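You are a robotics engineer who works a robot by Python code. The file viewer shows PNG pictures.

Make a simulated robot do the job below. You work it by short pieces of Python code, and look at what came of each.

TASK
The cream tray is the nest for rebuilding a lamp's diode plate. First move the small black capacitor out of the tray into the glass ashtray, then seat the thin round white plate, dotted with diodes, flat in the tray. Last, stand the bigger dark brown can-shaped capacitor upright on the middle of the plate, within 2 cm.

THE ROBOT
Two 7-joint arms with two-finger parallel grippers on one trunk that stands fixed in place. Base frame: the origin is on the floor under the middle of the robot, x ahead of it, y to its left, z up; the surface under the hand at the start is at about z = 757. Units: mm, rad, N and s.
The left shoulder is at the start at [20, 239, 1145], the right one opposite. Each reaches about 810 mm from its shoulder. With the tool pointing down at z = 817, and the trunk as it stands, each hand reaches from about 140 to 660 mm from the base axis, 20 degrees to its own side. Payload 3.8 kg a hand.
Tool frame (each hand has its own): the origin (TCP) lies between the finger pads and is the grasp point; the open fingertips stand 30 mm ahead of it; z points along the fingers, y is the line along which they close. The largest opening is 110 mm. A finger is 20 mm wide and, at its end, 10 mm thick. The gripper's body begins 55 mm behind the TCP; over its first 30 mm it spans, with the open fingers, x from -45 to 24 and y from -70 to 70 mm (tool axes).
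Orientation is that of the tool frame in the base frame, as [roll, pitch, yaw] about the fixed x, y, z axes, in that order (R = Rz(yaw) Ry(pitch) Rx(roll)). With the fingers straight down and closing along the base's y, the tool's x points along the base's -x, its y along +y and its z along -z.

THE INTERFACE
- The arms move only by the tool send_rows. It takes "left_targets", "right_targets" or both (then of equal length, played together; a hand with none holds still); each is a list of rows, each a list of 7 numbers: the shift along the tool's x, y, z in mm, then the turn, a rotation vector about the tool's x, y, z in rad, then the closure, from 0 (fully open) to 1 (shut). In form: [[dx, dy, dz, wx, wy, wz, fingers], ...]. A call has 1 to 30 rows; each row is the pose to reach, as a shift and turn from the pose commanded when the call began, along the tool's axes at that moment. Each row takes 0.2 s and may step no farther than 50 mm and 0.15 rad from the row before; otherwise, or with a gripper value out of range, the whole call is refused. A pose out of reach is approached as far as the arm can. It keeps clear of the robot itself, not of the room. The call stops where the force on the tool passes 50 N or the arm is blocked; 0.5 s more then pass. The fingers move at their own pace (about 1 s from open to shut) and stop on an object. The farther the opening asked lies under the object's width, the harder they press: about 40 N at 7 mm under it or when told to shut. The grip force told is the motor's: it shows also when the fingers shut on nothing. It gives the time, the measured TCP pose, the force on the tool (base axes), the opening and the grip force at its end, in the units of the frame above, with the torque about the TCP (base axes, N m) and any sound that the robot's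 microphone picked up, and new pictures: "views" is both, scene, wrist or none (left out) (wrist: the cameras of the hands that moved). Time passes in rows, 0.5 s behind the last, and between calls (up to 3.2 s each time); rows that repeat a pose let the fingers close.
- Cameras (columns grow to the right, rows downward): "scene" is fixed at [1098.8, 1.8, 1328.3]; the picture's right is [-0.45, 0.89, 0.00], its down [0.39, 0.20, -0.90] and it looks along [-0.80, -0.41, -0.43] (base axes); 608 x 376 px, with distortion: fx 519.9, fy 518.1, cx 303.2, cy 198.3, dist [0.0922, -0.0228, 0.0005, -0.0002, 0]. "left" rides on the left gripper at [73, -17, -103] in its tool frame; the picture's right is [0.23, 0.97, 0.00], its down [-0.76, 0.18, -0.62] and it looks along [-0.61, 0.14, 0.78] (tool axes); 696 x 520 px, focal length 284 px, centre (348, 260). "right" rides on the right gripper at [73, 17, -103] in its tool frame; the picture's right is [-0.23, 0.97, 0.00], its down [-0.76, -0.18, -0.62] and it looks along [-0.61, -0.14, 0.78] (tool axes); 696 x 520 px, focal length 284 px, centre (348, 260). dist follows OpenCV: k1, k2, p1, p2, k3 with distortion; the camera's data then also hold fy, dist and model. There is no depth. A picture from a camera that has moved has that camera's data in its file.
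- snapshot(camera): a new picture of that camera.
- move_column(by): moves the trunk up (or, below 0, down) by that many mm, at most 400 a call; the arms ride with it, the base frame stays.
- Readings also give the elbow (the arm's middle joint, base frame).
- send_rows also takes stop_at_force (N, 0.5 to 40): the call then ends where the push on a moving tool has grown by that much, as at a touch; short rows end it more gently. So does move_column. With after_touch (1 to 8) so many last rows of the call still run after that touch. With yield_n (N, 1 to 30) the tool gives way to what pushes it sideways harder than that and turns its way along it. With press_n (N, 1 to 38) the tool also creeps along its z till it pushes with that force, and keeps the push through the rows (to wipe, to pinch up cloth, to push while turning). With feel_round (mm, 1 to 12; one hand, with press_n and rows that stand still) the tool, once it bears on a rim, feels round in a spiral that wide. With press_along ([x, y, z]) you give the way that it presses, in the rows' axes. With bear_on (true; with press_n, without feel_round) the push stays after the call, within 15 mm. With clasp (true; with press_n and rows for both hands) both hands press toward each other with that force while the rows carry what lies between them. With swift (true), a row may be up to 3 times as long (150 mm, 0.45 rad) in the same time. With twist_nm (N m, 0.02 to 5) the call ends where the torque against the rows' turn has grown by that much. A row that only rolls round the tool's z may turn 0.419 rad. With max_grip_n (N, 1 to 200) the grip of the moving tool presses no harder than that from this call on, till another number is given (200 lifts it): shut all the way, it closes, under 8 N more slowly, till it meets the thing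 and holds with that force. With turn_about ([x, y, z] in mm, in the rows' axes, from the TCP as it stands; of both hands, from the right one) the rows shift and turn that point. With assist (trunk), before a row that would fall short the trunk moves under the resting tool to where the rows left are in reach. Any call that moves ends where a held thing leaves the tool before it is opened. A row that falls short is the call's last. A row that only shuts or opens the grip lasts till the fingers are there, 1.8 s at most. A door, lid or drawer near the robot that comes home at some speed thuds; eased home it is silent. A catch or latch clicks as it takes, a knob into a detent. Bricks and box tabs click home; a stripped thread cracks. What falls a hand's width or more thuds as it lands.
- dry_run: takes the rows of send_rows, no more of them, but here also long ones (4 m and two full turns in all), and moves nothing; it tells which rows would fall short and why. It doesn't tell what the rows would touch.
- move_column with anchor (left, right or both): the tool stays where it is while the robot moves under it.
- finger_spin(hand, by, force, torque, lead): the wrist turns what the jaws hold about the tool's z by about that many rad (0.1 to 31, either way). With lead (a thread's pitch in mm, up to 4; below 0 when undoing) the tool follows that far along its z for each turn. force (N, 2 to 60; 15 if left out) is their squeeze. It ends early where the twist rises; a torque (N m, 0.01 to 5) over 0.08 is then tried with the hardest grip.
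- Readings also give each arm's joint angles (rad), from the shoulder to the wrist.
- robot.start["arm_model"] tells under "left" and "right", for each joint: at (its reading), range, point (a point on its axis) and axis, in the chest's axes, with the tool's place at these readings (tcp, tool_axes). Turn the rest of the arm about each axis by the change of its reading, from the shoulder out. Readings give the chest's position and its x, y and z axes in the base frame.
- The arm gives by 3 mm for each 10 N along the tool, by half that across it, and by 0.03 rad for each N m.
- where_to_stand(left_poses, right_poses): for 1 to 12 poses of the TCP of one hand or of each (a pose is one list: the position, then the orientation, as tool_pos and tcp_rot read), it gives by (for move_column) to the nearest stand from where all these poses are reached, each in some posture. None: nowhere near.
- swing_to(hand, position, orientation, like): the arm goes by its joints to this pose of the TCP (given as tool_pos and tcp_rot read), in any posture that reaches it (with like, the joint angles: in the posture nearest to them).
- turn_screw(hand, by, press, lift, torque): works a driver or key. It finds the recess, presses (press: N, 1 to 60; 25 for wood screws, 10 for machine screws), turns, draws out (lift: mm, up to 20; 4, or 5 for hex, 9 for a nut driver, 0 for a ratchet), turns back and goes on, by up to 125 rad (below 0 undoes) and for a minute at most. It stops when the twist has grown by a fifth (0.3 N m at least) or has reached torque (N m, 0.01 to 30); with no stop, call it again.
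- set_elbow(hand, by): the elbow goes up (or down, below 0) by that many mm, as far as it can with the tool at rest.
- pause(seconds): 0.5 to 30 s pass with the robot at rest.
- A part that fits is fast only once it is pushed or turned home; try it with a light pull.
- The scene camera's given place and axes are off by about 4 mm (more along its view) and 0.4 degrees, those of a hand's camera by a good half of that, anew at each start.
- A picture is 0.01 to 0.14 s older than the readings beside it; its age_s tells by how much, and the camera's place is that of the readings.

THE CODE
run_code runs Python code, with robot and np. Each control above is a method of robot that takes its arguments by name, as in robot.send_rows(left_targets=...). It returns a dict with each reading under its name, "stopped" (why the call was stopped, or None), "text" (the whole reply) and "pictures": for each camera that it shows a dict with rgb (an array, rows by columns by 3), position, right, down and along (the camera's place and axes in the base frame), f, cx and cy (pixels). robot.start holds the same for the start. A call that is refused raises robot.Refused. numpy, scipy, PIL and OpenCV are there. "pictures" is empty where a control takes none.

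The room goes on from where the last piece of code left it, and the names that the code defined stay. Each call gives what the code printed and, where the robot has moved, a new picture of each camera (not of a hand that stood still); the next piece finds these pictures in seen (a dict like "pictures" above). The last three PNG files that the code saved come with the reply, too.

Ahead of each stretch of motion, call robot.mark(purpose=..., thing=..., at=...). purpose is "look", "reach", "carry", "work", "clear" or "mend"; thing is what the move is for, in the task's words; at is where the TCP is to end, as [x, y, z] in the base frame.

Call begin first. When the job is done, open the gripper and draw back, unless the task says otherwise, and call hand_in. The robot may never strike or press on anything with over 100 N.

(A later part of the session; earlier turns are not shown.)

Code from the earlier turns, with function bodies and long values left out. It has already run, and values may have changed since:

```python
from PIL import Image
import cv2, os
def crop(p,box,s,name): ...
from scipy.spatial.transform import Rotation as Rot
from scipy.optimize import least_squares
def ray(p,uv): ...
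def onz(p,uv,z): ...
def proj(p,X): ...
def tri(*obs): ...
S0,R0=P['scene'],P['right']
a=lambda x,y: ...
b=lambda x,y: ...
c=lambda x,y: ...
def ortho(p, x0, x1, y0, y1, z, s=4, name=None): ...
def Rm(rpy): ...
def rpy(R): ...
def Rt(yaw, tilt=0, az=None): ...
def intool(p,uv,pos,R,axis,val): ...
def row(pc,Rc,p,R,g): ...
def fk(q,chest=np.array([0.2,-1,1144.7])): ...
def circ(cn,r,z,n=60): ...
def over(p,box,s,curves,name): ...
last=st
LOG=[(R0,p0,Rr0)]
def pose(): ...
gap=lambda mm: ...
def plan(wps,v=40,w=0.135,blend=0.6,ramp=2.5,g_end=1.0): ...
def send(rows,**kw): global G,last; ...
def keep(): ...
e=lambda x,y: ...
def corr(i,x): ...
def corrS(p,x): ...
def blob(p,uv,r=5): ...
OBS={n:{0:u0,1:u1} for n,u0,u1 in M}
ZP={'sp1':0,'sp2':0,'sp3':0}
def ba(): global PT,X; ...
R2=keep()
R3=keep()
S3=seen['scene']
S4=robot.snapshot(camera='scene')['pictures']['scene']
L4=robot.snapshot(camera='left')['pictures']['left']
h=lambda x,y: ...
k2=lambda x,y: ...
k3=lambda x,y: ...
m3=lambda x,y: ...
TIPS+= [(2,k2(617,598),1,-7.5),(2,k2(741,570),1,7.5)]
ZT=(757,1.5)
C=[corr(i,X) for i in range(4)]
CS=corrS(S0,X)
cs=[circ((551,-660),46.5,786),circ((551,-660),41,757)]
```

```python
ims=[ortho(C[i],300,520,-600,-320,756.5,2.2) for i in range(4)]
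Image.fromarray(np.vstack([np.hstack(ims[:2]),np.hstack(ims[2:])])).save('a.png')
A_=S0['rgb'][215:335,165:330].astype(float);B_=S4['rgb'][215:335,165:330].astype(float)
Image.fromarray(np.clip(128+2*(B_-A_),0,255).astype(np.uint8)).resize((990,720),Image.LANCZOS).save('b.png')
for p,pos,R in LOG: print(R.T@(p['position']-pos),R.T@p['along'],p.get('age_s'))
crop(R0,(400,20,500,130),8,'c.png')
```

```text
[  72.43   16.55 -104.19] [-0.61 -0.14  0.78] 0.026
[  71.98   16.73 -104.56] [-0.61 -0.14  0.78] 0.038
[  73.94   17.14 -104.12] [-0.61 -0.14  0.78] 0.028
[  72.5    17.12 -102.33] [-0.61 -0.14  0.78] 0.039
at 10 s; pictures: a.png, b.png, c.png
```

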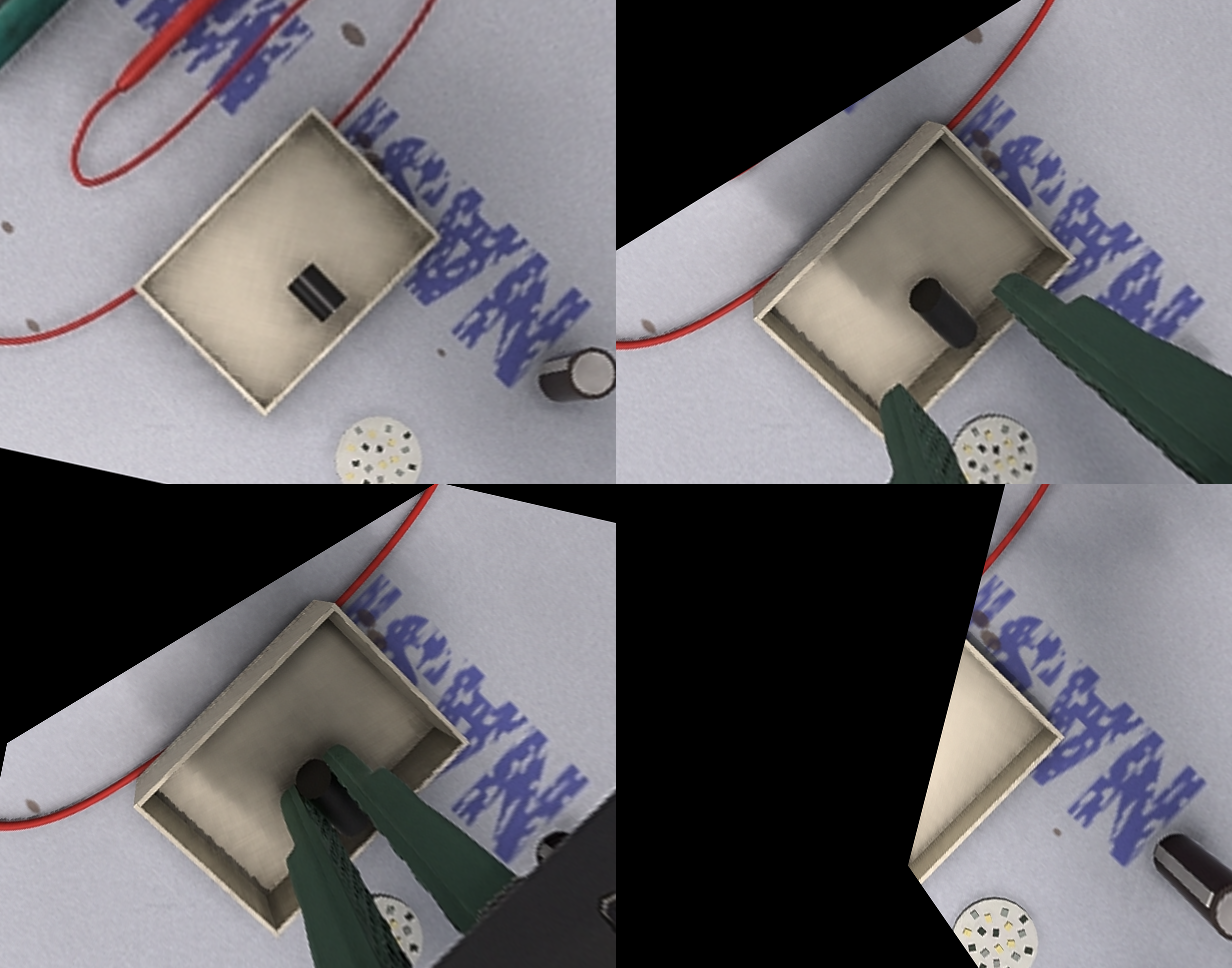

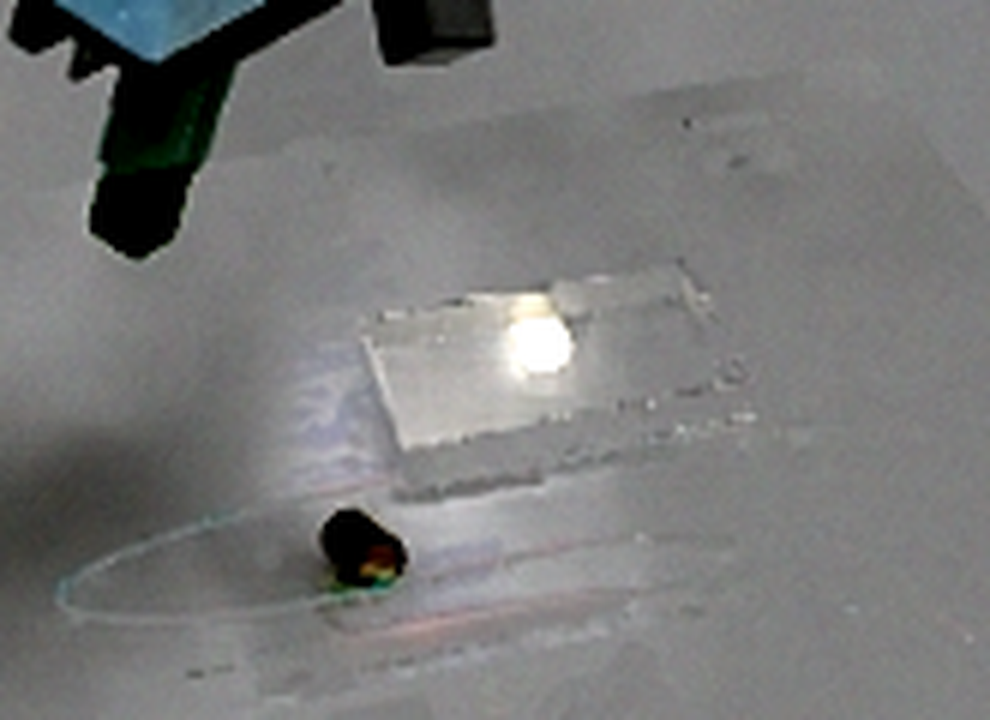

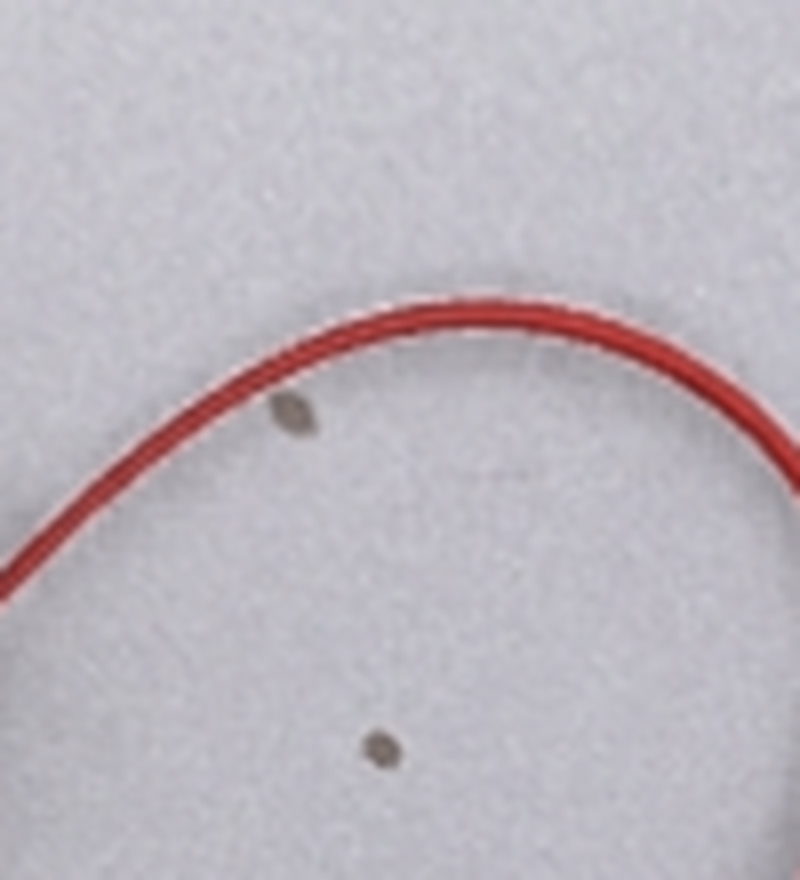

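```python
Rg=Rt(-29);pre=np.array([500,-452,828.])
rows=plan([(pre+[0,0,12],Rg,gap(40)),(pre,Rg,gap(40))],v=25,ramp=2)
d=robot.dry_run(right_targets=rows)['text'];print(len(rows),d)
if 'every row' in d:
    robot.mark(purpose='mend',thing='small black capacitor',at=[500,-452,791])
    send(rows)
```

```text
11 every row is in reach
11 rows; t: 12.6 | right_tool_pos: [498.0, -453.9, 828.1] | right_tcp_rot: [-3.138, -0.001, 2.633] | right_force: [0.2, -0.1, 1.0] | right_moment: [-0.02, -0.02, -0.01] | right_finger_gap: 39.6 | right_gripper_force: 0.0 | right_joint angles: [1.009, 0.951, -1.056, 1.234, -1.883, 1.508, -2.424] | right_elbow: [203.1, -486.6, 1043.9] | right joints allow a turn about the tool's z of: [5.76, -0.524] | trunk travel left (down, up): [-241.0, 329.0] | chest position: [0.2, -0.9, 1144.4]
at 13 s; pictures: scene, right
```

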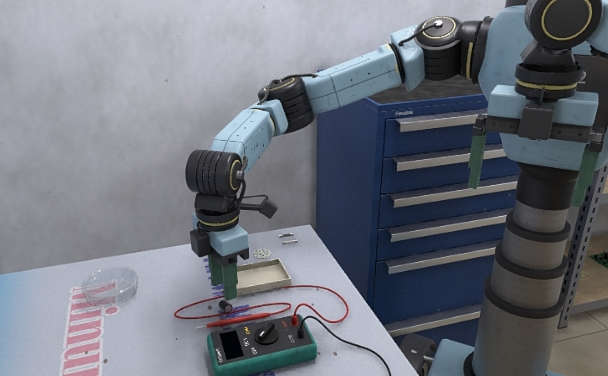

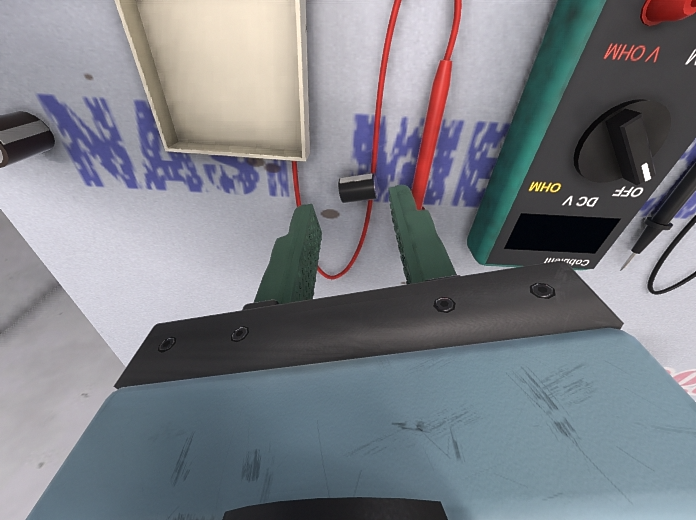

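```python
R4=keep();S5=seen['scene']
# mount + per-view pose noise
OBS['sp1'][0]=(400+293/8,20+414/8)
for n in ('bot2','bot3','floor4'):OBS.pop(n,None)
OBS['tray4'].pop(3,None)
OBS['sp2'][4]=blob(R4,(330,213),11);OBS['sp3'][4]=blob(R4,(88,77),8)
def nominal(i):
    p,pos,R=LOG[i];return p
def cam(i,x):
    p,pos,R=LOG[i];n=x[15+6*i:21+6*i]
    dR=R@Rot.from_rotvec(x[3:6]+n[3:]).as_matrix()@R.T
    q=dict(p);q['position']=p['position']+R@(x[:3]+n[:3])
    for k in ('right','down','along'):q[k]=dR@p[k]
    return q
def toolcam(x):
    q={'f':284.5,'cx':348.,'cy':260.};dR=Rot.from_rotvec(x[3:6]).as_matrix()
    q['position']=np.array([73,17,-103.2])+x[:3]
    for k in ('right','down','along'):q[k]=dR@np.mean([R.T@p[k] for p,pos,R in LOG],0)
    return q
def ba():
    global X,PT,C,CS
    names=list(OBS);nv=len(LOG);o=15+6*nv
    cm=lambda k,x:corrS(S0,x) if k=='s' else cam(k,x)
    x0=np.r_[np.zeros(12),9.3,30,757,np.zeros(6*nv)]
    x0=np.r_[x0,np.concatenate([tri(*[(cm(k,x0),u) for k,u in OBS[n].items()])[0] for n in names])]
    keys=['s',*range(nv)]
    idx={k:[j for j,n in enumerate(names) if k in OBS[n]] for k in keys};U={k:np.array([OBS[names[j]][k] for j in idx[k]]) for k in keys}
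    zi=[j for j,n in enumerate(names) if n in ZP]
    def f(x):
        r=[x[:3]/2.5,x[3:6]/.004,x[6:9]/5,x[9:12]/.007,[(x[12]-9.5)/1,(x[13]-30)/.7,(x[14]-ZT[0])/ZT[1]],(x[15:o].reshape(-1,6)/[.6,.6,.6,.003,.003,.003]).ravel()]
        Q=x[o:].reshape(-1,3)
        for k in keys:
            if idx[k]: r.append(((proj(cm(k,x),Q[idx[k]])-U[k])/.6).ravel())
        r.append((Q[zi,2]-x[14])/.1);tc=toolcam(x)
        r.append(((proj(tc,np.array([[sx*x[12],y,x[13]] for i,u,sx,y in TIPS]))-np.array([t[1] for t in TIPS]))/.8).ravel())
        return np.concatenate(r)
    s=least_squares(f,x0,x_scale='jac',max_nfev=20);s=least_squares(f,s.x,x_scale='jac',loss='huber',f_scale=2.5,max_nfev=30);X=s.x
    PT=dict(zip(names,X[o:].reshape(-1,3)));C=[cam(i,X) for i in range(nv)];CS=corrS(S0,X)
    print('rms',np.sqrt(np.mean(s.fun**2)),X[:3],np.degrees(X[3:6]),X[6:9],np.degrees(X[9:12]),X[12:15]);print(X[15:o].reshape(-1,6)*[1,1,1,57,57,57])
ba()
def match(pt,views,r=9,z=None):
    z=X[14];out={}
    k0=views[0];T=ortho(C[k0],pt[0]-r,pt[0]+r,pt[1]-r,pt[1]+r,z,4)[...,1];out[k0]=proj(C[k0],[*pt,z])[0]
    for k in views[1:]:
        cc=CS if k=='s' else C[k]
        I=ortho(cc,pt[0]-r-4,pt[0]+r+4,pt[1]-r-4,pt[1]+r+4,z,4)[...,1]
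        m=cv2.matchTemplate(cv2.GaussianBlur(I,(0,0),2),cv2.GaussianBlur(T,(0,0),2),cv2.TM_CCOEFF_NORMED);_,mx,_,l=cv2.minMaxLoc(m)
        if mx>.88: out[k]=proj(cc,[pt[0]-(l[1]-16)/4,pt[1]-(l[0]-16)/4,z])[0]
    return out
for j,pt in enumerate([(352,-548),(372,-532),(385,-578),(400,-558),(392,-520),(425,-535),(445,-512),(468,-492),(480,-422),(375,-555)]):
    m=match(pt,[4,0,1,2,3,'s']);print(pt,list(m))
    if len(m)>1:OBS['m%d'%j]=m;ZP['m%d'%j]=0
ba()
for n in PT:
    if n not in ZP:print(n,PT[n])
crop(R4,(285,135,445,255),7,'a.png');crop(S5,(190,265,270,335),12,'b.png')
```

```text
rms 0.6240866357967312 [ 0.79 -2.64 -3.02] [ 0.2   0.03 -0.16] [-2.74 -1.31 -0.92] [-0.39 -0.27 -0.2 ] [  9.24  29.91 757.93]
[[ 0.35 -0.25  0.16  0.13  0.16 -0.22]
 [ 1.09  0.73  0.06 -0.21  0.16  0.02]
 [ 0.06 -0.24  0.37 -0.02  0.01  0.14]
 [ 0.06 -0.52 -0.47  0.19 -0.02  0.04]
 [-0.03 -0.31 -0.36  0.15 -0.   -0.02]]
(352, -548) [4, 0, 3, 's']
(372, -532) [4, 0, 3, 's']
(385, -578) [4, 0, 1, 2, 3, 's']
(400, -558) [4, 0, 1, 2, 3, 's']
(392, -520) [4, 3]
(425, -535) [4, 0, 1, 2, 3, 's']
(445, -512) [4, 0, 1, 2, 3, 's']
(468, -492) [4, 0, 1, 2]
(480, -422) [4, 0, 's']
(375, -555) [4, 0, 2, 3]
rms 0.539271030649304 [ 1.11 -2.78 -3.33] [ 0.16 -0.05 -0.2 ] [-1.92 -1.46 -1.66] [-0.45 -0.23 -0.25] [  9.27  29.73 757.48]
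[[ 0.34 -0.32  0.23  0.15  0.16 -0.16]
 [ 1.18  0.92 -0.12 -0.2   0.15  0.04]
 [ 0.12 -0.16  0.16 -0.1  -0.01  0.1 ]
 [ 0.09 -0.85 -0.18  0.22 -0.02 -0.02]
 [ 0.11 -0.22 -0.48  0.17  0.01 -0.02]]
tray2 [ 388.64 -383.79  773.24]
tray3 [ 466.43 -461.55  774.77]
tray4 [ 410.89 -515.8   773.37]
capend [ 394.64 -455.71  769.05]
d1 [ 324.24 -504.34  758.38]
d2 [ 310.02 -506.54  758.17]
d3 [ 300.72 -497.33  758.1 ]
d4 [ 302.58 -485.9   757.7 ]
d5 [ 311.78 -481.27  758.14]
d6 [ 319.04 -485.64  758.11]
d7 [ 318.14 -492.05  758.1 ]
tray1 [ 333.28 -439.99  770.8 ]
cantop [ 348.88 -575.    786.17]
at 13 s; pictures: a.png, b.png
```

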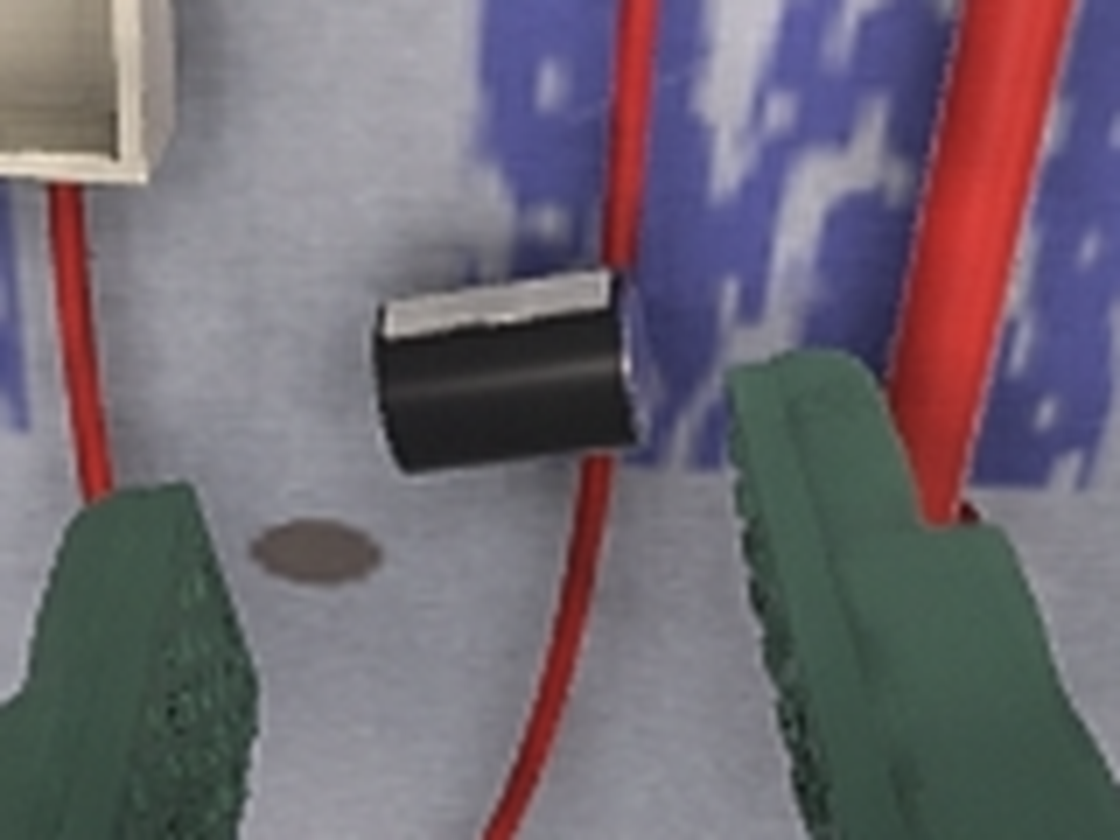

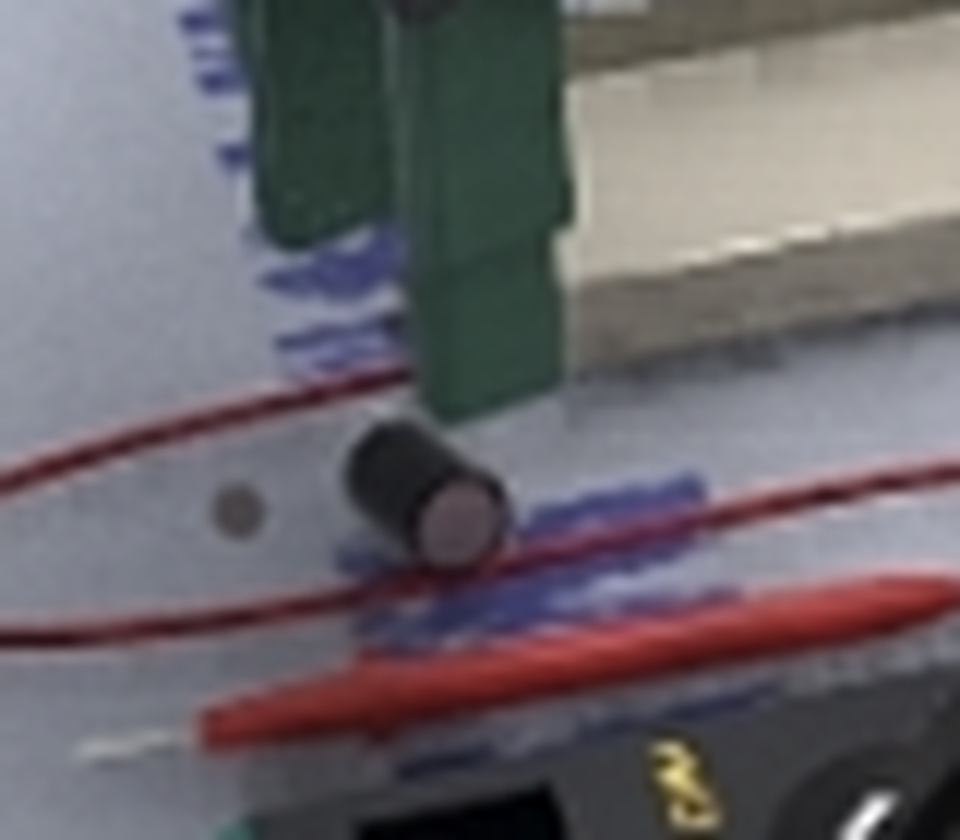

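```python
k4=lambda x,y:(285+x/7,135+y/7);h5=lambda x,y:(190+x/12,265+y/12)
A_,r1=tri((C[4],k4(629,356)),(CS,h5(460,523)));B_,r2=tri((C[4],k4(394,388)),(CS,h5(395,470)))
print(A_,r1,B_,r2,(A_+B_)/2,np.linalg.norm(A_-B_),np.degrees(np.arctan2(*(A_-B_)[1::-1])))
ax=(A_-B_)*[1,1,0];ax/=np.linalg.norm(ax);mid=(A_+B_)/2;nx=np.cross(ax,[0,0,1])
for n,q,z in [('probe',(920,200),763),('probe',(895,380),763),('lead',(620,250),759),('lead',(597,470),759),('tray',(148,182),774.5)]:
    w=onz(C[4],k4(*q),z)-mid;print(n,w@ax,w@nx)
print(fk(last['right_joint angles'],np.array(last['chest position']))[0],pose()[0],LOG[4][2].T@(R4['position']-LOG[4][1]))
```

```text
[ 506.43 -443.14  768.01] [0.0, 0.0] [ 496.01 -461.92  764.09] [0.2, 0.2] [ 501.22 -452.53  766.05] 21.834737835558236 60.96671637965611
probe 37.60795263682102 -6.267874330493152
probe 34.070542688235626 9.99087496070861
lead 11.517359850116973 -6.0528656706143575
lead 5.63850391368526 14.997494036245818
tray -24.51792686910283 -26.122590560426023
[ 499.57 -453.31  827.38] [ 498.  -453.9  828.1] [  72.28   17.78 -102.69]
at 13 s; pictures: none, as the robot has not moved
```

```python
def pose():
    p=np.array(last['right_tool_pos'],float);R=Rm(last['right_tcp_rot'])
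    pf,Rf,_=fk(last['right_joint angles'],np.array(last['chest position']))
    return (p+pf)/2,Rot.from_matrix([R,Rf]).mean().as_matrix()
Rg=Rt(-29,7,61);gp=mid-Rg[:,2]*(30-4.3)
rows=plan([(gp,Rg,gap(33))],v=12,ramp=2)
rows.append(rows[-1][:6]+[1.0])
robot.mark(purpose='mend',thing='small black capacitor',at=[float(x) for x in gp])
send(rows,max_grip_n=20);print(gp,pose()[0])
```

```text
6 rows; t: 14.8 | right_tool_pos: [500.4, -454.3, 790.9] | right_tcp_rot: [3.018, -0.002, 2.633] | right_force: [0.0, 0.7, 0.4] | right_moment: [-0.01, 0.02, 0.02] | right_finger_gap: 21.1 | right_gripper_force: 17.6 | right_joint angles: [0.922, 0.949, -1.018, 1.166, -1.801, 1.36, -2.515] | right_elbow: [194.2, -485.9, 1029.0] | right joints allow a turn about the tool's z of: [5.585, -0.349] | trunk travel left (down, up): [-241.0, 329.0] | chest position: [0.1, -1.0, 1144.5]
[ 499.7  -455.27  791.56] [ 500.71 -454.15  791.34]
at 15 s; pictures: scene, right
```

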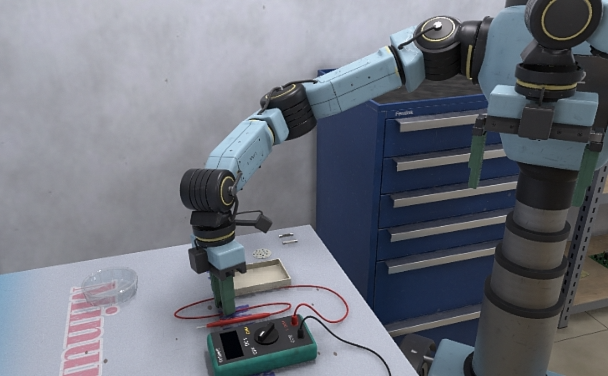

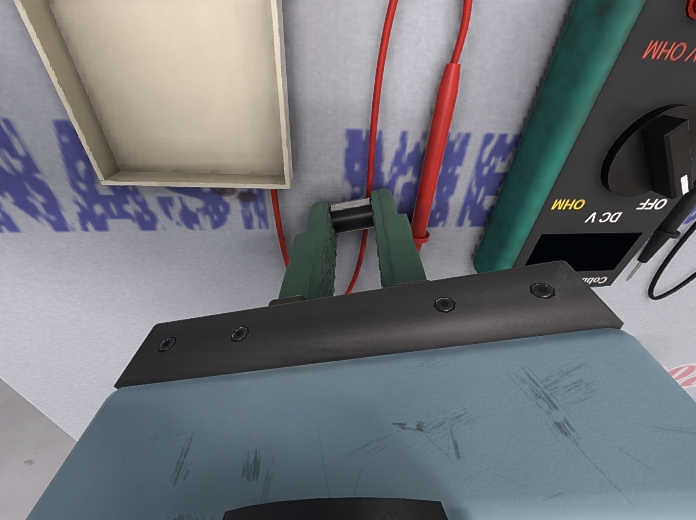

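```python
R5=keep();pc,Rc=pose()
Ra=Rt(-38,26,-38);tp=np.array([548,-656,772.])-Ra[:,2]*25.7
rows=plan([(pc+[0,-3,48],Rc,1),(tp+[-6,8,52],Ra,1),(tp+[0,0,25],Ra,1)],v=28)
d=robot.dry_run(right_targets=rows)['text'];print(len(rows),d)
if 'every row' in d:
    robot.mark(purpose='carry',thing='small black capacitor',at=[float(x) for x in tp])
    send(rows);print(pose()[0],tp)
```

```text
12 every row is in reach
12 rows; t: 17.7 | right_tool_pos: [539.3, -649.6, 819.1] | right_tcp_rot: [3.141, 0.454, 2.483] | right_force: [0.0, 0.1, 0.1] | right_moment: [-0.01, 0.04, 0.03] | right_finger_gap: 21.0 | right_gripper_force: 17.3 | right_joint angles: [1.007, 0.967, -1.007, 0.75, -2.039, 0.984, -2.691] | right_elbow: [199.1, -488.7, 1046.0] | right joints allow a turn about the tool's z of: [5.934, -0.349] | trunk travel left (down, up): [-241.0, 329.0] | chest position: [0.2, -1.0, 1144.5]
[ 539.3  -650.41  819.9 ] [ 539.12 -649.06  795.1 ]
at 18 s; pictures: scene, right
```

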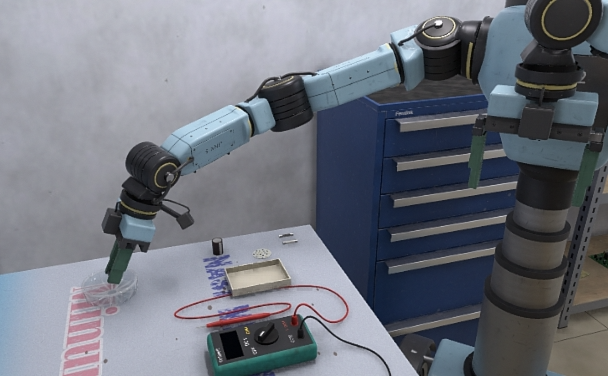

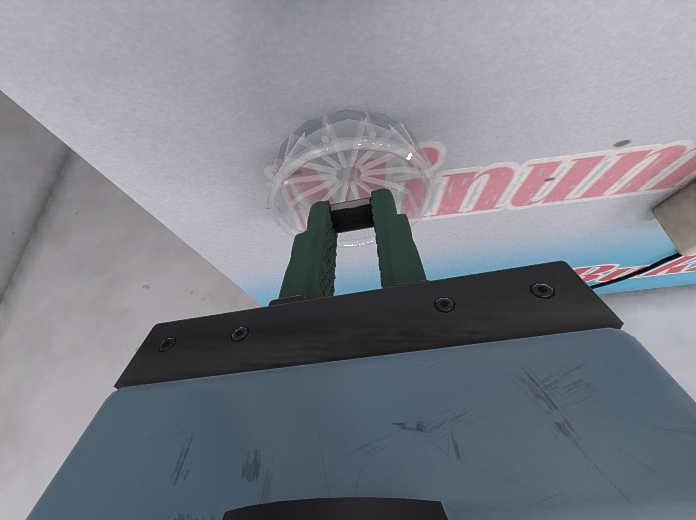

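```python
R6=keep();pc,Rc=pose()
print(onz(corr(6,X),(349,176),759))
rows=[row(pc,Rc,pc-[0,0,d],Rc,1) for d in (4,9,14,18,21,23,25,27,29,31,33)]
robot.mark(purpose='carry',thing='small black capacitor',at=[float(x) for x in tp])
send(rows,stop_at_force=2.5);print(pose()[0])
```

```text
[ 556.99 -665.23  759.  ]
11 rows; t: 20.0 | right_tool_pos: [538.7, -648.9, 794.0] | right_tcp_rot: [3.141, 0.454, 2.483] | right_force: [-0.6, -0.3, 0.5] | right_moment: [0.03, -0.02, 0.02] | right_finger_gap: 21.0 | right_gripper_force: 17.9 | right_joint angles: [0.986, 0.918, -1.011, 0.665, -2.026, 0.927, -2.726] | right_elbow: [209.2, -480.4, 1037.0] | right joints allow a turn about the tool's z of: [5.934, -0.175] | trunk travel left (down, up): [-241.0, 329.0] | chest position: [-0.0, -0.9, 1144.4] | stopped in row 9 (right hand): the force on the tool changed by as much as was asked; the commanded pose now lies on the row's line, as far along as the tool got
[ 538.92 -649.21  794.15]
at 20 s; pictures: scene, right
```

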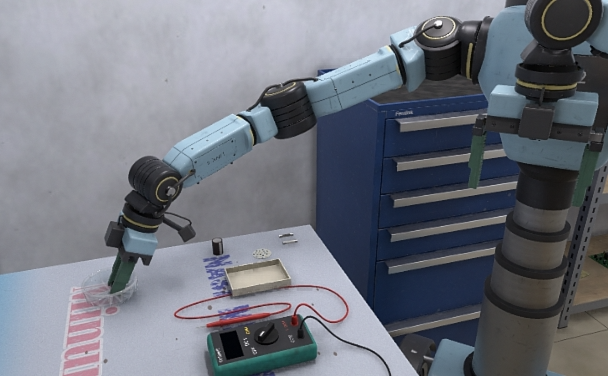

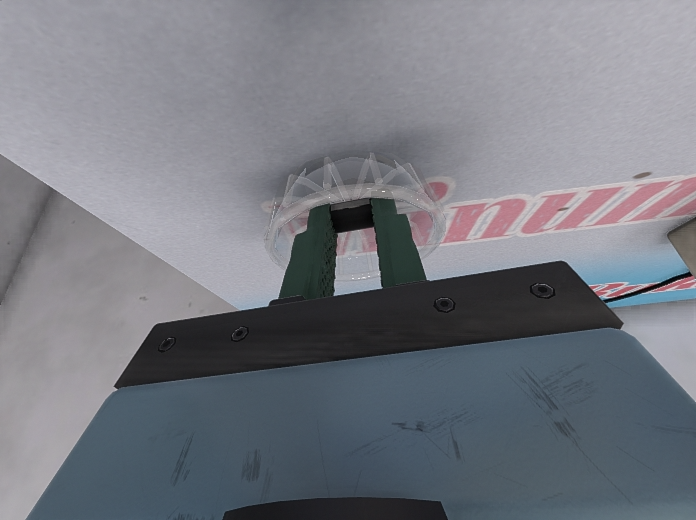

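```python
pl=np.mean([onz(C[0],b(*q),758.8) for q in [(375,180),(566,220),(460,83),(483,324)]],0);print(pl)
pc,Rc=pose()
up=pc+[-10,8,50]
rows=[[0,0,0,0,0,0,gap(31)]];G=gap(31)
rows+=plan([(up,Rc,gap(31))],v=20,ramp=1.5)
robot.mark(purpose='clear',thing='small black capacitor',at=[float(x) for x in up])
send(rows)
Rp=Rt(-125);pre=np.array([pl[0],pl[1],808.])
rows=plan([(pre+[10,-6,45],Rp,gap(52)),(pre,Rp,gap(52))],v=38,ramp=2)
d=robot.dry_run(right_targets=rows)['text'];print(len(rows),d)
if 'every row' in d and not last['stopped']:
    robot.mark(purpose='reach',thing='thin round white plate',at=[float(pl[0]),float(pl[1]),787.5])
    send(rows);print(pose()[0])
```

```text
[ 313.05 -491.12  758.8 ]
5 rows; t: 21.7 | right_tool_pos: [528.9, -640.4, 844.3] | right_tcp_rot: [-3.14, 0.454, 2.483] | right_force: [0.0, 0.4, 0.8] | right_moment: [0.02, -0.02, 0.0] | right_finger_gap: 31.1 | right_gripper_force: 0.1 | right_joint angles: [0.997, 1.061, -1.016, 0.939, -2.047, 1.049, -2.59] | right_elbow: [179.2, -510.3, 1060.3] | right joints allow a turn about the tool's z of: [5.934, -0.349] | trunk travel left (down, up): [-241.0, 329.0] | chest position: [0.1, -1.0, 1144.4]
15 every row is in reach
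15 rows; t: 25.2 | right_tool_pos: [314.6, -489.4, 806.8] | right_tcp_rot: [-3.141, -0.005, 0.963] | right_force: [-0.1, 0.1, -0.2] | right_moment: [-0.02, 0.0, -0.01] | right_finger_gap: 52.1 | right_gripper_force: 0.1 | right_joint angles: [0.597, 1.546, -1.049, 1.883, -1.737, 1.143, -0.597] | right_elbow: [49.8, -560.7, 1126.2] | right joints allow a turn about the tool's z of: [3.491, -2.269] | trunk travel left (down, up): [-241.0, 329.0] | chest position: [-0.0, -1.0, 1144.5]
[ 314.37 -490.22  807.74]
at 25 s; pictures: scene, right
```

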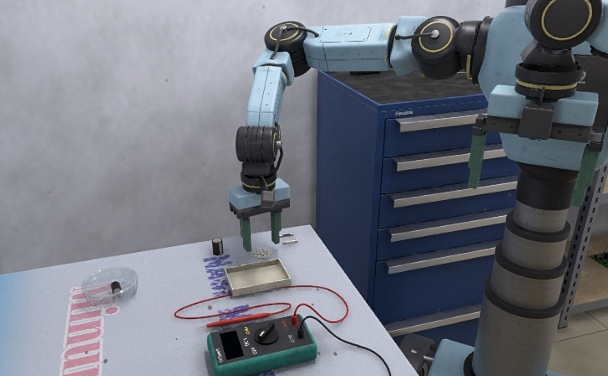

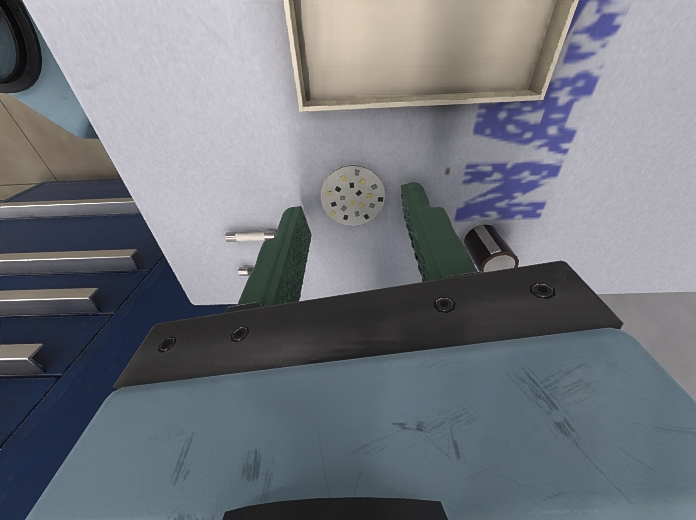

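```python
R7=keep();S7=seen['scene'];i7=len(LOG)-1
crop(R7,(265,145,445,265),7,'a.png');crop(S7,(60,245,170,325),9,'b.png')
ba()
for n in ('d1','d2','d3','d4','d5','d6','d7'):
    u=proj(C[i7],PT[n])[0]
    g=cv2.GaussianBlur(R7['rgb'][...,0].astype(float),(0,0),1.2);x0,y0=int(u[0]),int(u[1])
    W=g[y0-4:y0+5,x0-4:x0+5];j=np.unravel_index(W.argmin(),W.shape)
    OBS[n][i7]=blob(R7,(x0-4+j[1],y0-4+j[0]),3)
OBS['sp3'][i7]=blob(R7,(447,171),6)
for j,pt in [(0,(352,-548)),(1,(372,-532)),(2,(385,-578)),(3,(400,-558)),(5,(425,-535)),(9,(375,-555))]:
    m=match(pt,[4,i7]);print(list(m))
    if i7 in m: OBS['m%d'%j][i7]=m[i7]
ba()
ortho(C[i7],pl[0]-30,pl[0]+30,pl[1]-30,pl[1]+30,758.8,15,'c.png')
tc=toolcam(X)
def campose(cc):
    R=np.c_[cc['right'],cc['down'],cc['along']]@np.linalg.inv(np.c_[tc['right'],tc['down'],tc['along']])
    return cc['position']-R@tc['position'],R
with np.printoptions(precision=4):
    print(campose(C[i7])[0],rpy(campose(C[i7])[1]),rpy(pose()[1]))
    print(rpy(fk(last['right_joint angles'])[1]))
for n in PT:
    if n not in ZP:print(n,PT[n])
print('cap end in tool',[intool(C[2],k2(680,606),*campose(C[2]),0,x) for x in (8,10,12)],campose(C[2])[1].T@(PT['capend']-campose(C[2])[0]))
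```

```text
rms 0.5215059223116117 [ 1.15 -2.73 -3.3 ] [ 0.16 -0.06 -0.21] [-1.89 -1.4  -1.68] [-0.45 -0.23 -0.24] [  9.27  29.72 757.45]
[[ 0.33 -0.33  0.23  0.16  0.16 -0.16]
 [ 1.19  0.9  -0.13 -0.2   0.15  0.04]
 [ 0.12 -0.18  0.16 -0.1  -0.01  0.11]
 [ 0.08 -0.85 -0.18  0.22 -0.02 -0.02]
 [ 0.09 -0.23 -0.48  0.18  0.01 -0.02]
 [ 0.    0.   -0.    0.    0.    0.  ]
 [-0.    0.   -0.   -0.    0.    0.  ]
 [ 0.   -0.   -0.    0.    0.   -0.  ]]
[4, 7]
[4, 7]
[4, 7]
[4, 7]
[4, 7]
[4, 7]
rms 0.5411272206737507 [ 1.19 -2.85 -3.54] [ 0.1  -0.02 -0.2 ] [-1.33 -0.91 -1.44] [-0.44 -0.21 -0.25] [  9.29  29.72 757.12]
[[ 0.44 -0.32  0.04  0.17  0.19 -0.17]
 [ 1.16  0.71 -0.05 -0.12  0.13  0.04]
 [ 0.04 -0.43  0.37 -0.03  0.    0.11]
 [ 0.07 -1.03 -0.16  0.27  0.01 -0.04]
 [ 0.24 -0.28 -0.42  0.16  0.04 -0.02]
 [-0.   -0.    0.   -0.   -0.    0.  ]
 [-0.   -0.   -0.   -0.   -0.    0.  ]
 [ 0.32  0.84 -0.18 -0.27  0.02  0.04]]
[ 314.3204 -490.0431  808.4826] [ 3.1377 -0.0048  0.9624] [ 3.1412 -0.0059  0.963 ]
[ 3.1403 -0.0067  0.963 ]
tray2 [ 388.24 -383.44  772.96]
tray3 [ 466.22 -461.42  774.44]
tray4 [ 410.54 -515.76  773.04]
capend [ 394.24 -455.55  768.72]
d1 [ 323.6  -504.33  758.04]
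d2 [ 309.38 -506.51  757.86]
d3 [ 300.11 -497.26  757.8 ]
d4 [ 301.92 -485.77  757.49]
d5 [ 311.2  -481.17  757.87]
d6 [ 318.44 -485.55  757.82]
d7 [ 317.58 -491.96  757.83]
tray1 [ 332.77 -439.78  770.48]
cantop [ 348.44 -575.07  785.87]
cap end in tool [array([ 8.  , -0.12, 26.25]), array([10.  ,  0.31, 22.24]), array([12.  ,  0.75, 18.22])] [ 8.7  -0.49 24.34]
at 25 s; pictures: a.png, b.png, c.png
```

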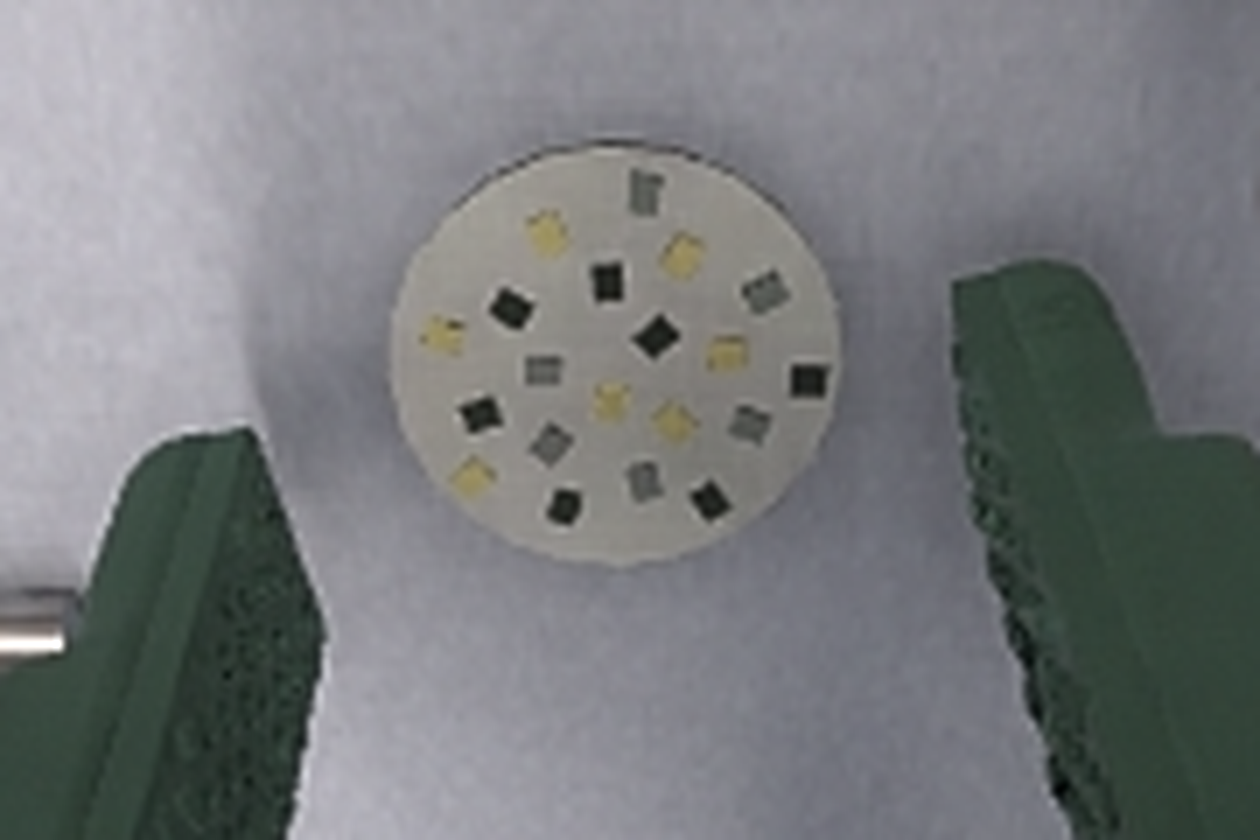

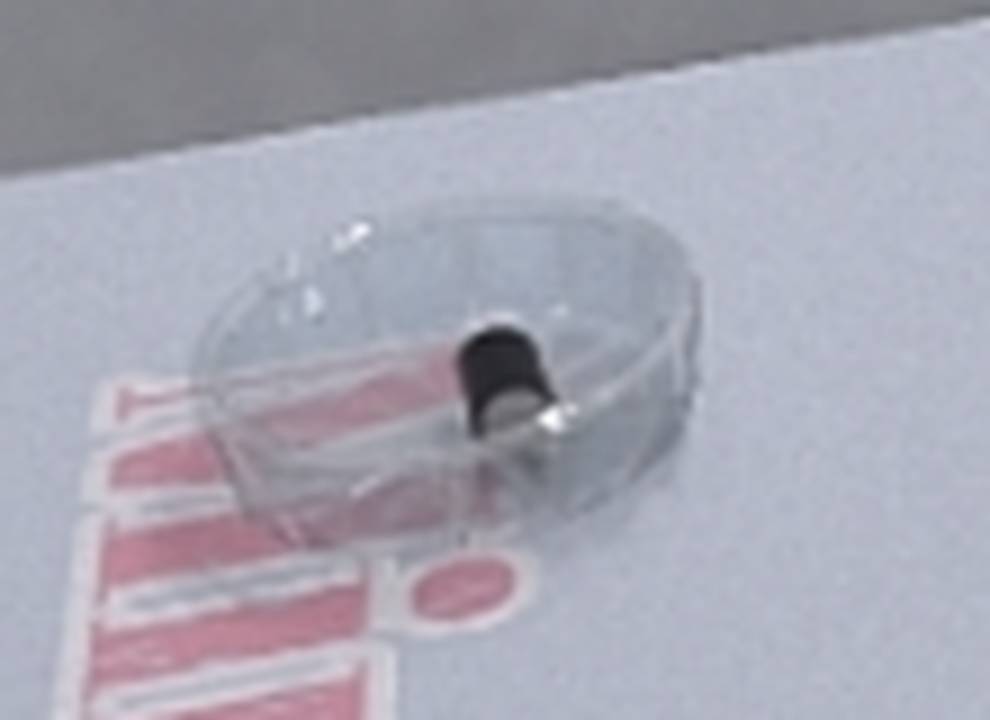

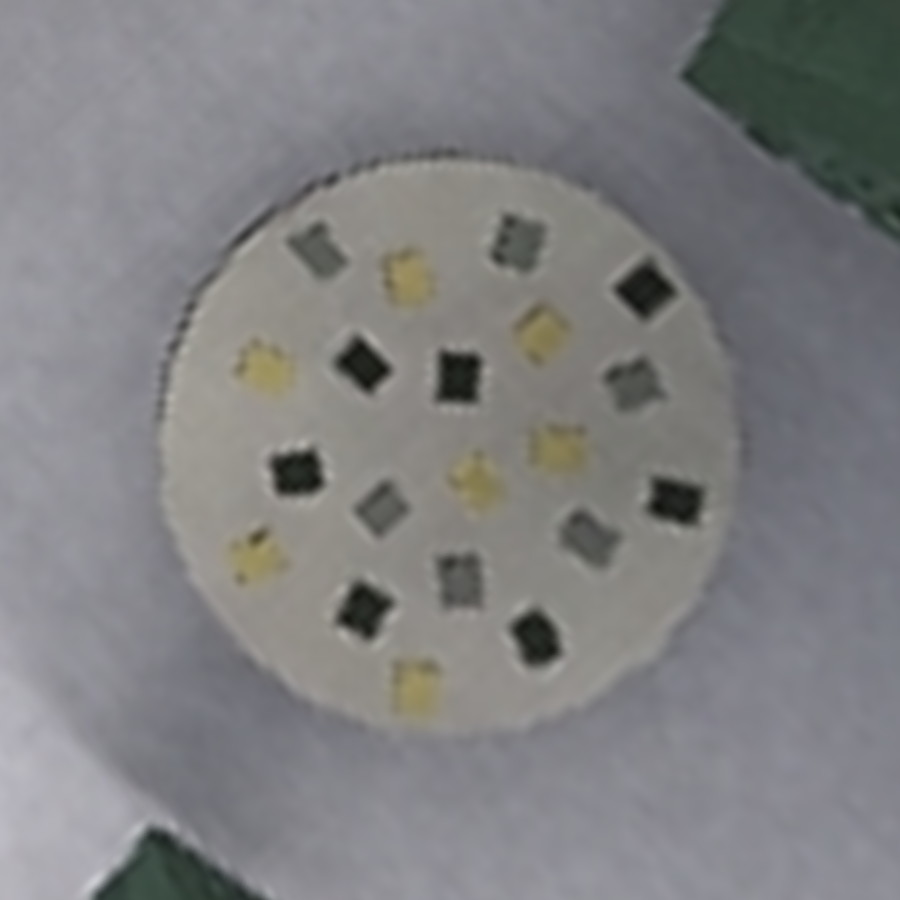

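```python
pc,Rc=pose();pl=np.array([313.2,-491.2])
zs=[803,798,794,791,789.5,788.5,787.5,786.7,786,785.3,784.6,784]
rows=[row(pc,Rc,[*pl,z],Rp,gap(45)) for z in zs]
robot.mark(purpose='reach',thing='thin round white plate',at=[313.2,-491.2,787.])
send(rows,stop_at_force=4);print(pose()[0],rpy(pose()[1])*100)
```

```text
12 rows; t: 27.8 | right_tool_pos: [312.6, -492.0, 787.2] | right_tcp_rot: [3.139, 0.003, 0.956] | right_force: [-0.3, -0.1, 0.5] | right_moment: [0.01, 0.02, 0.02] | right_finger_gap: 45.1 | right_gripper_force: 0.1 | right_joint angles: [0.569, 1.517, -1.068, 1.852, -1.772, 1.108, -0.586] | right_elbow: [55.4, -558.4, 1117.7] | right joints allow a turn about the tool's z of: [3.491, -2.269] | trunk travel left (down, up): [-241.0, 329.0] | chest position: [0.1, -1.0, 1144.4] | stopped in row 10 (right hand): the force on the tool changed by as much as was asked; the commanded pose now lies on the row's line, as far along as the tool got
[ 312.41 -492.44  787.45] [313.9    0.22  95.6 ]
at 28 s; pictures: scene, right
```

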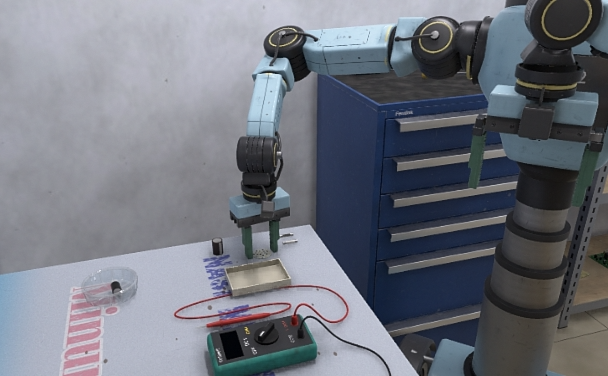

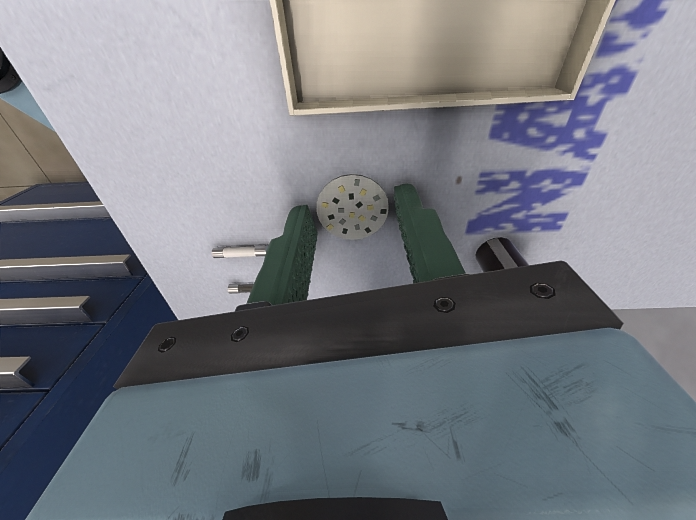

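```python
R8=keep()
robot.mark(purpose='reach',thing='thin round white plate',at=[313.2,-491.2,787.])
send([[0,0,0.3,0,0,0,gap(45)],[0,0,0.5,0,0,0,gap(45)],[0,0,0.5,0,0,0,1.0]],press_n=4,max_grip_n=15);print(pose()[0],rpy(pose()[1])*100)
R9=robot.snapshot(camera='right')['pictures']['right'];crop(R9,(280,160,430,260),8,'a.png')
```

```text
3 rows; t: 29.5 | right_tool_pos: [312.5, -491.7, 787.1] | right_tcp_rot: [3.141, 0.001, 0.956] | right_force: [-0.6, 0.3, 5.2] | right_moment: [0.06, 0.05, 0.01] | right_finger_gap: 37.0 | right_gripper_force: 11.7 | right_joint angles: [0.569, 1.517, -1.068, 1.85, -1.768, 1.108, -0.59] | right_elbow: [55.4, -558.4, 1117.7] | right joints allow a turn about the tool's z of: [3.491, -2.269] | trunk travel left (down, up): [-241.0, 329.0] | chest position: [-0.2, -0.7, 1144.5]
[ 312.14 -492.21  787.41] [314.12   0.06  95.62]
at 29 s; pictures: scene, right, a.png
```

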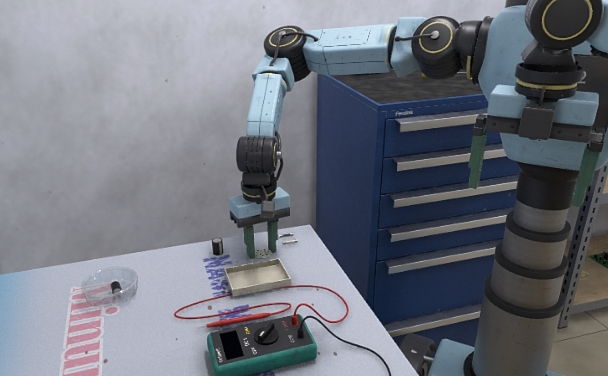

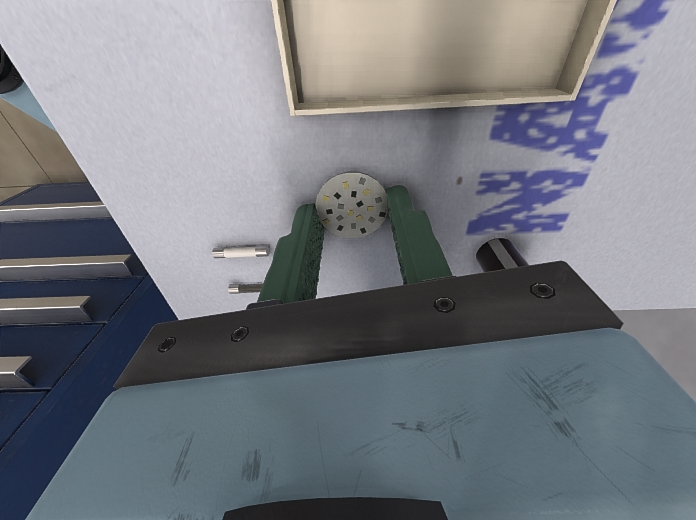

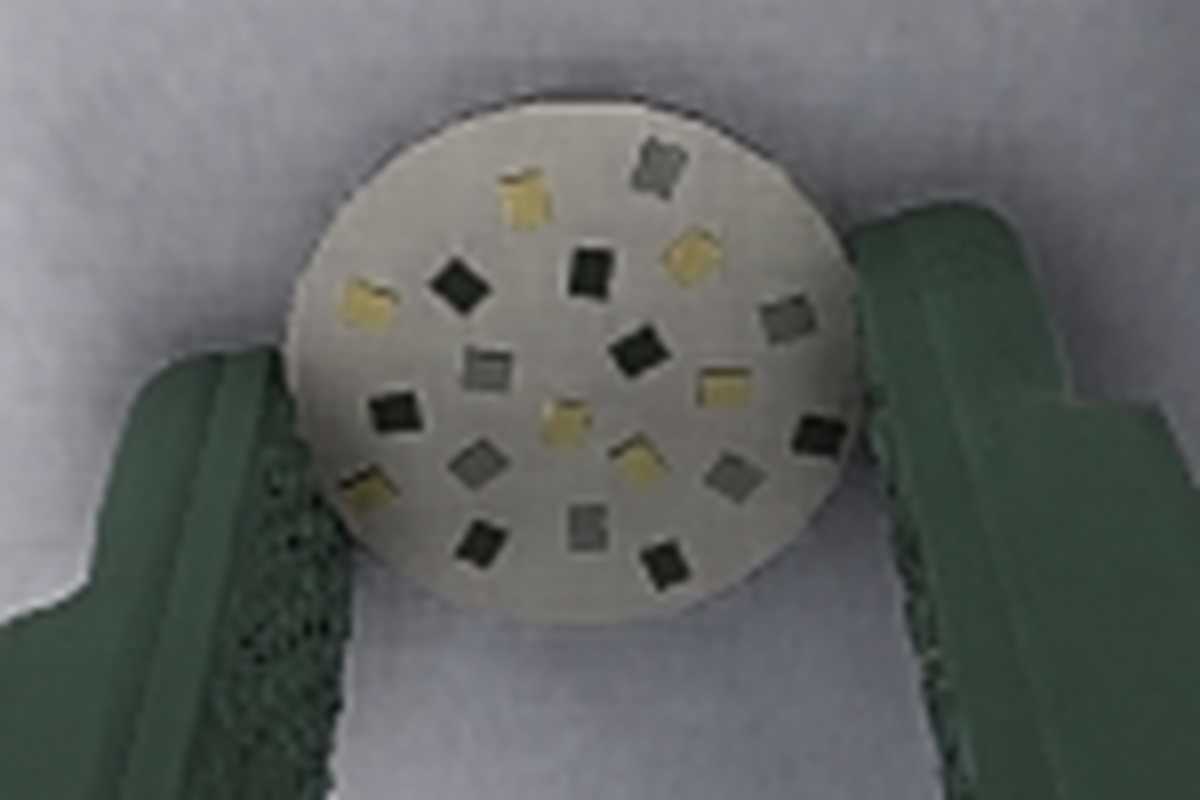

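```python
R9=keep();pc,Rc=pose()
trc=np.mean([PT['tray%d'%i] for i in (1,2,3,4)],0);print(trc)
robot.mark(purpose='carry',thing='thin round white plate',at=[float(trc[0]),float(trc[1]),791.])
send([row(pc,Rc,pc+[0,0,d],Rc,1) for d in (2,5,9,13)]);print(pose()[0])
Rx=robot.snapshot(camera='right')['pictures']['right'];crop(Rx,(280,160,430,260),8,'a.png')
```

```text
[ 399.44 -450.1   772.73]
4 rows; t: 30.8 | right_tool_pos: [311.9, -491.4, 798.4] | right_tcp_rot: [3.141, 0.001, 0.956] | right_force: [-0.4, 0.3, 0.3] | right_moment: [-0.02, 0.01, 0.02] | right_finger_gap: 37.0 | right_gripper_force: 11.6 | right_joint angles: [0.578, 1.538, -1.056, 1.871, -1.754, 1.126, -0.59] | right_elbow: [51.9, -559.6, 1120.6] | right joints allow a turn about the tool's z of: [3.491, -2.269] | trunk travel left (down, up): [-241.0, 329.0] | chest position: [0.1, -1.0, 1144.5]
[ 311.59 -492.48  798.71]
at 31 s; pictures: scene, right, a.png
```

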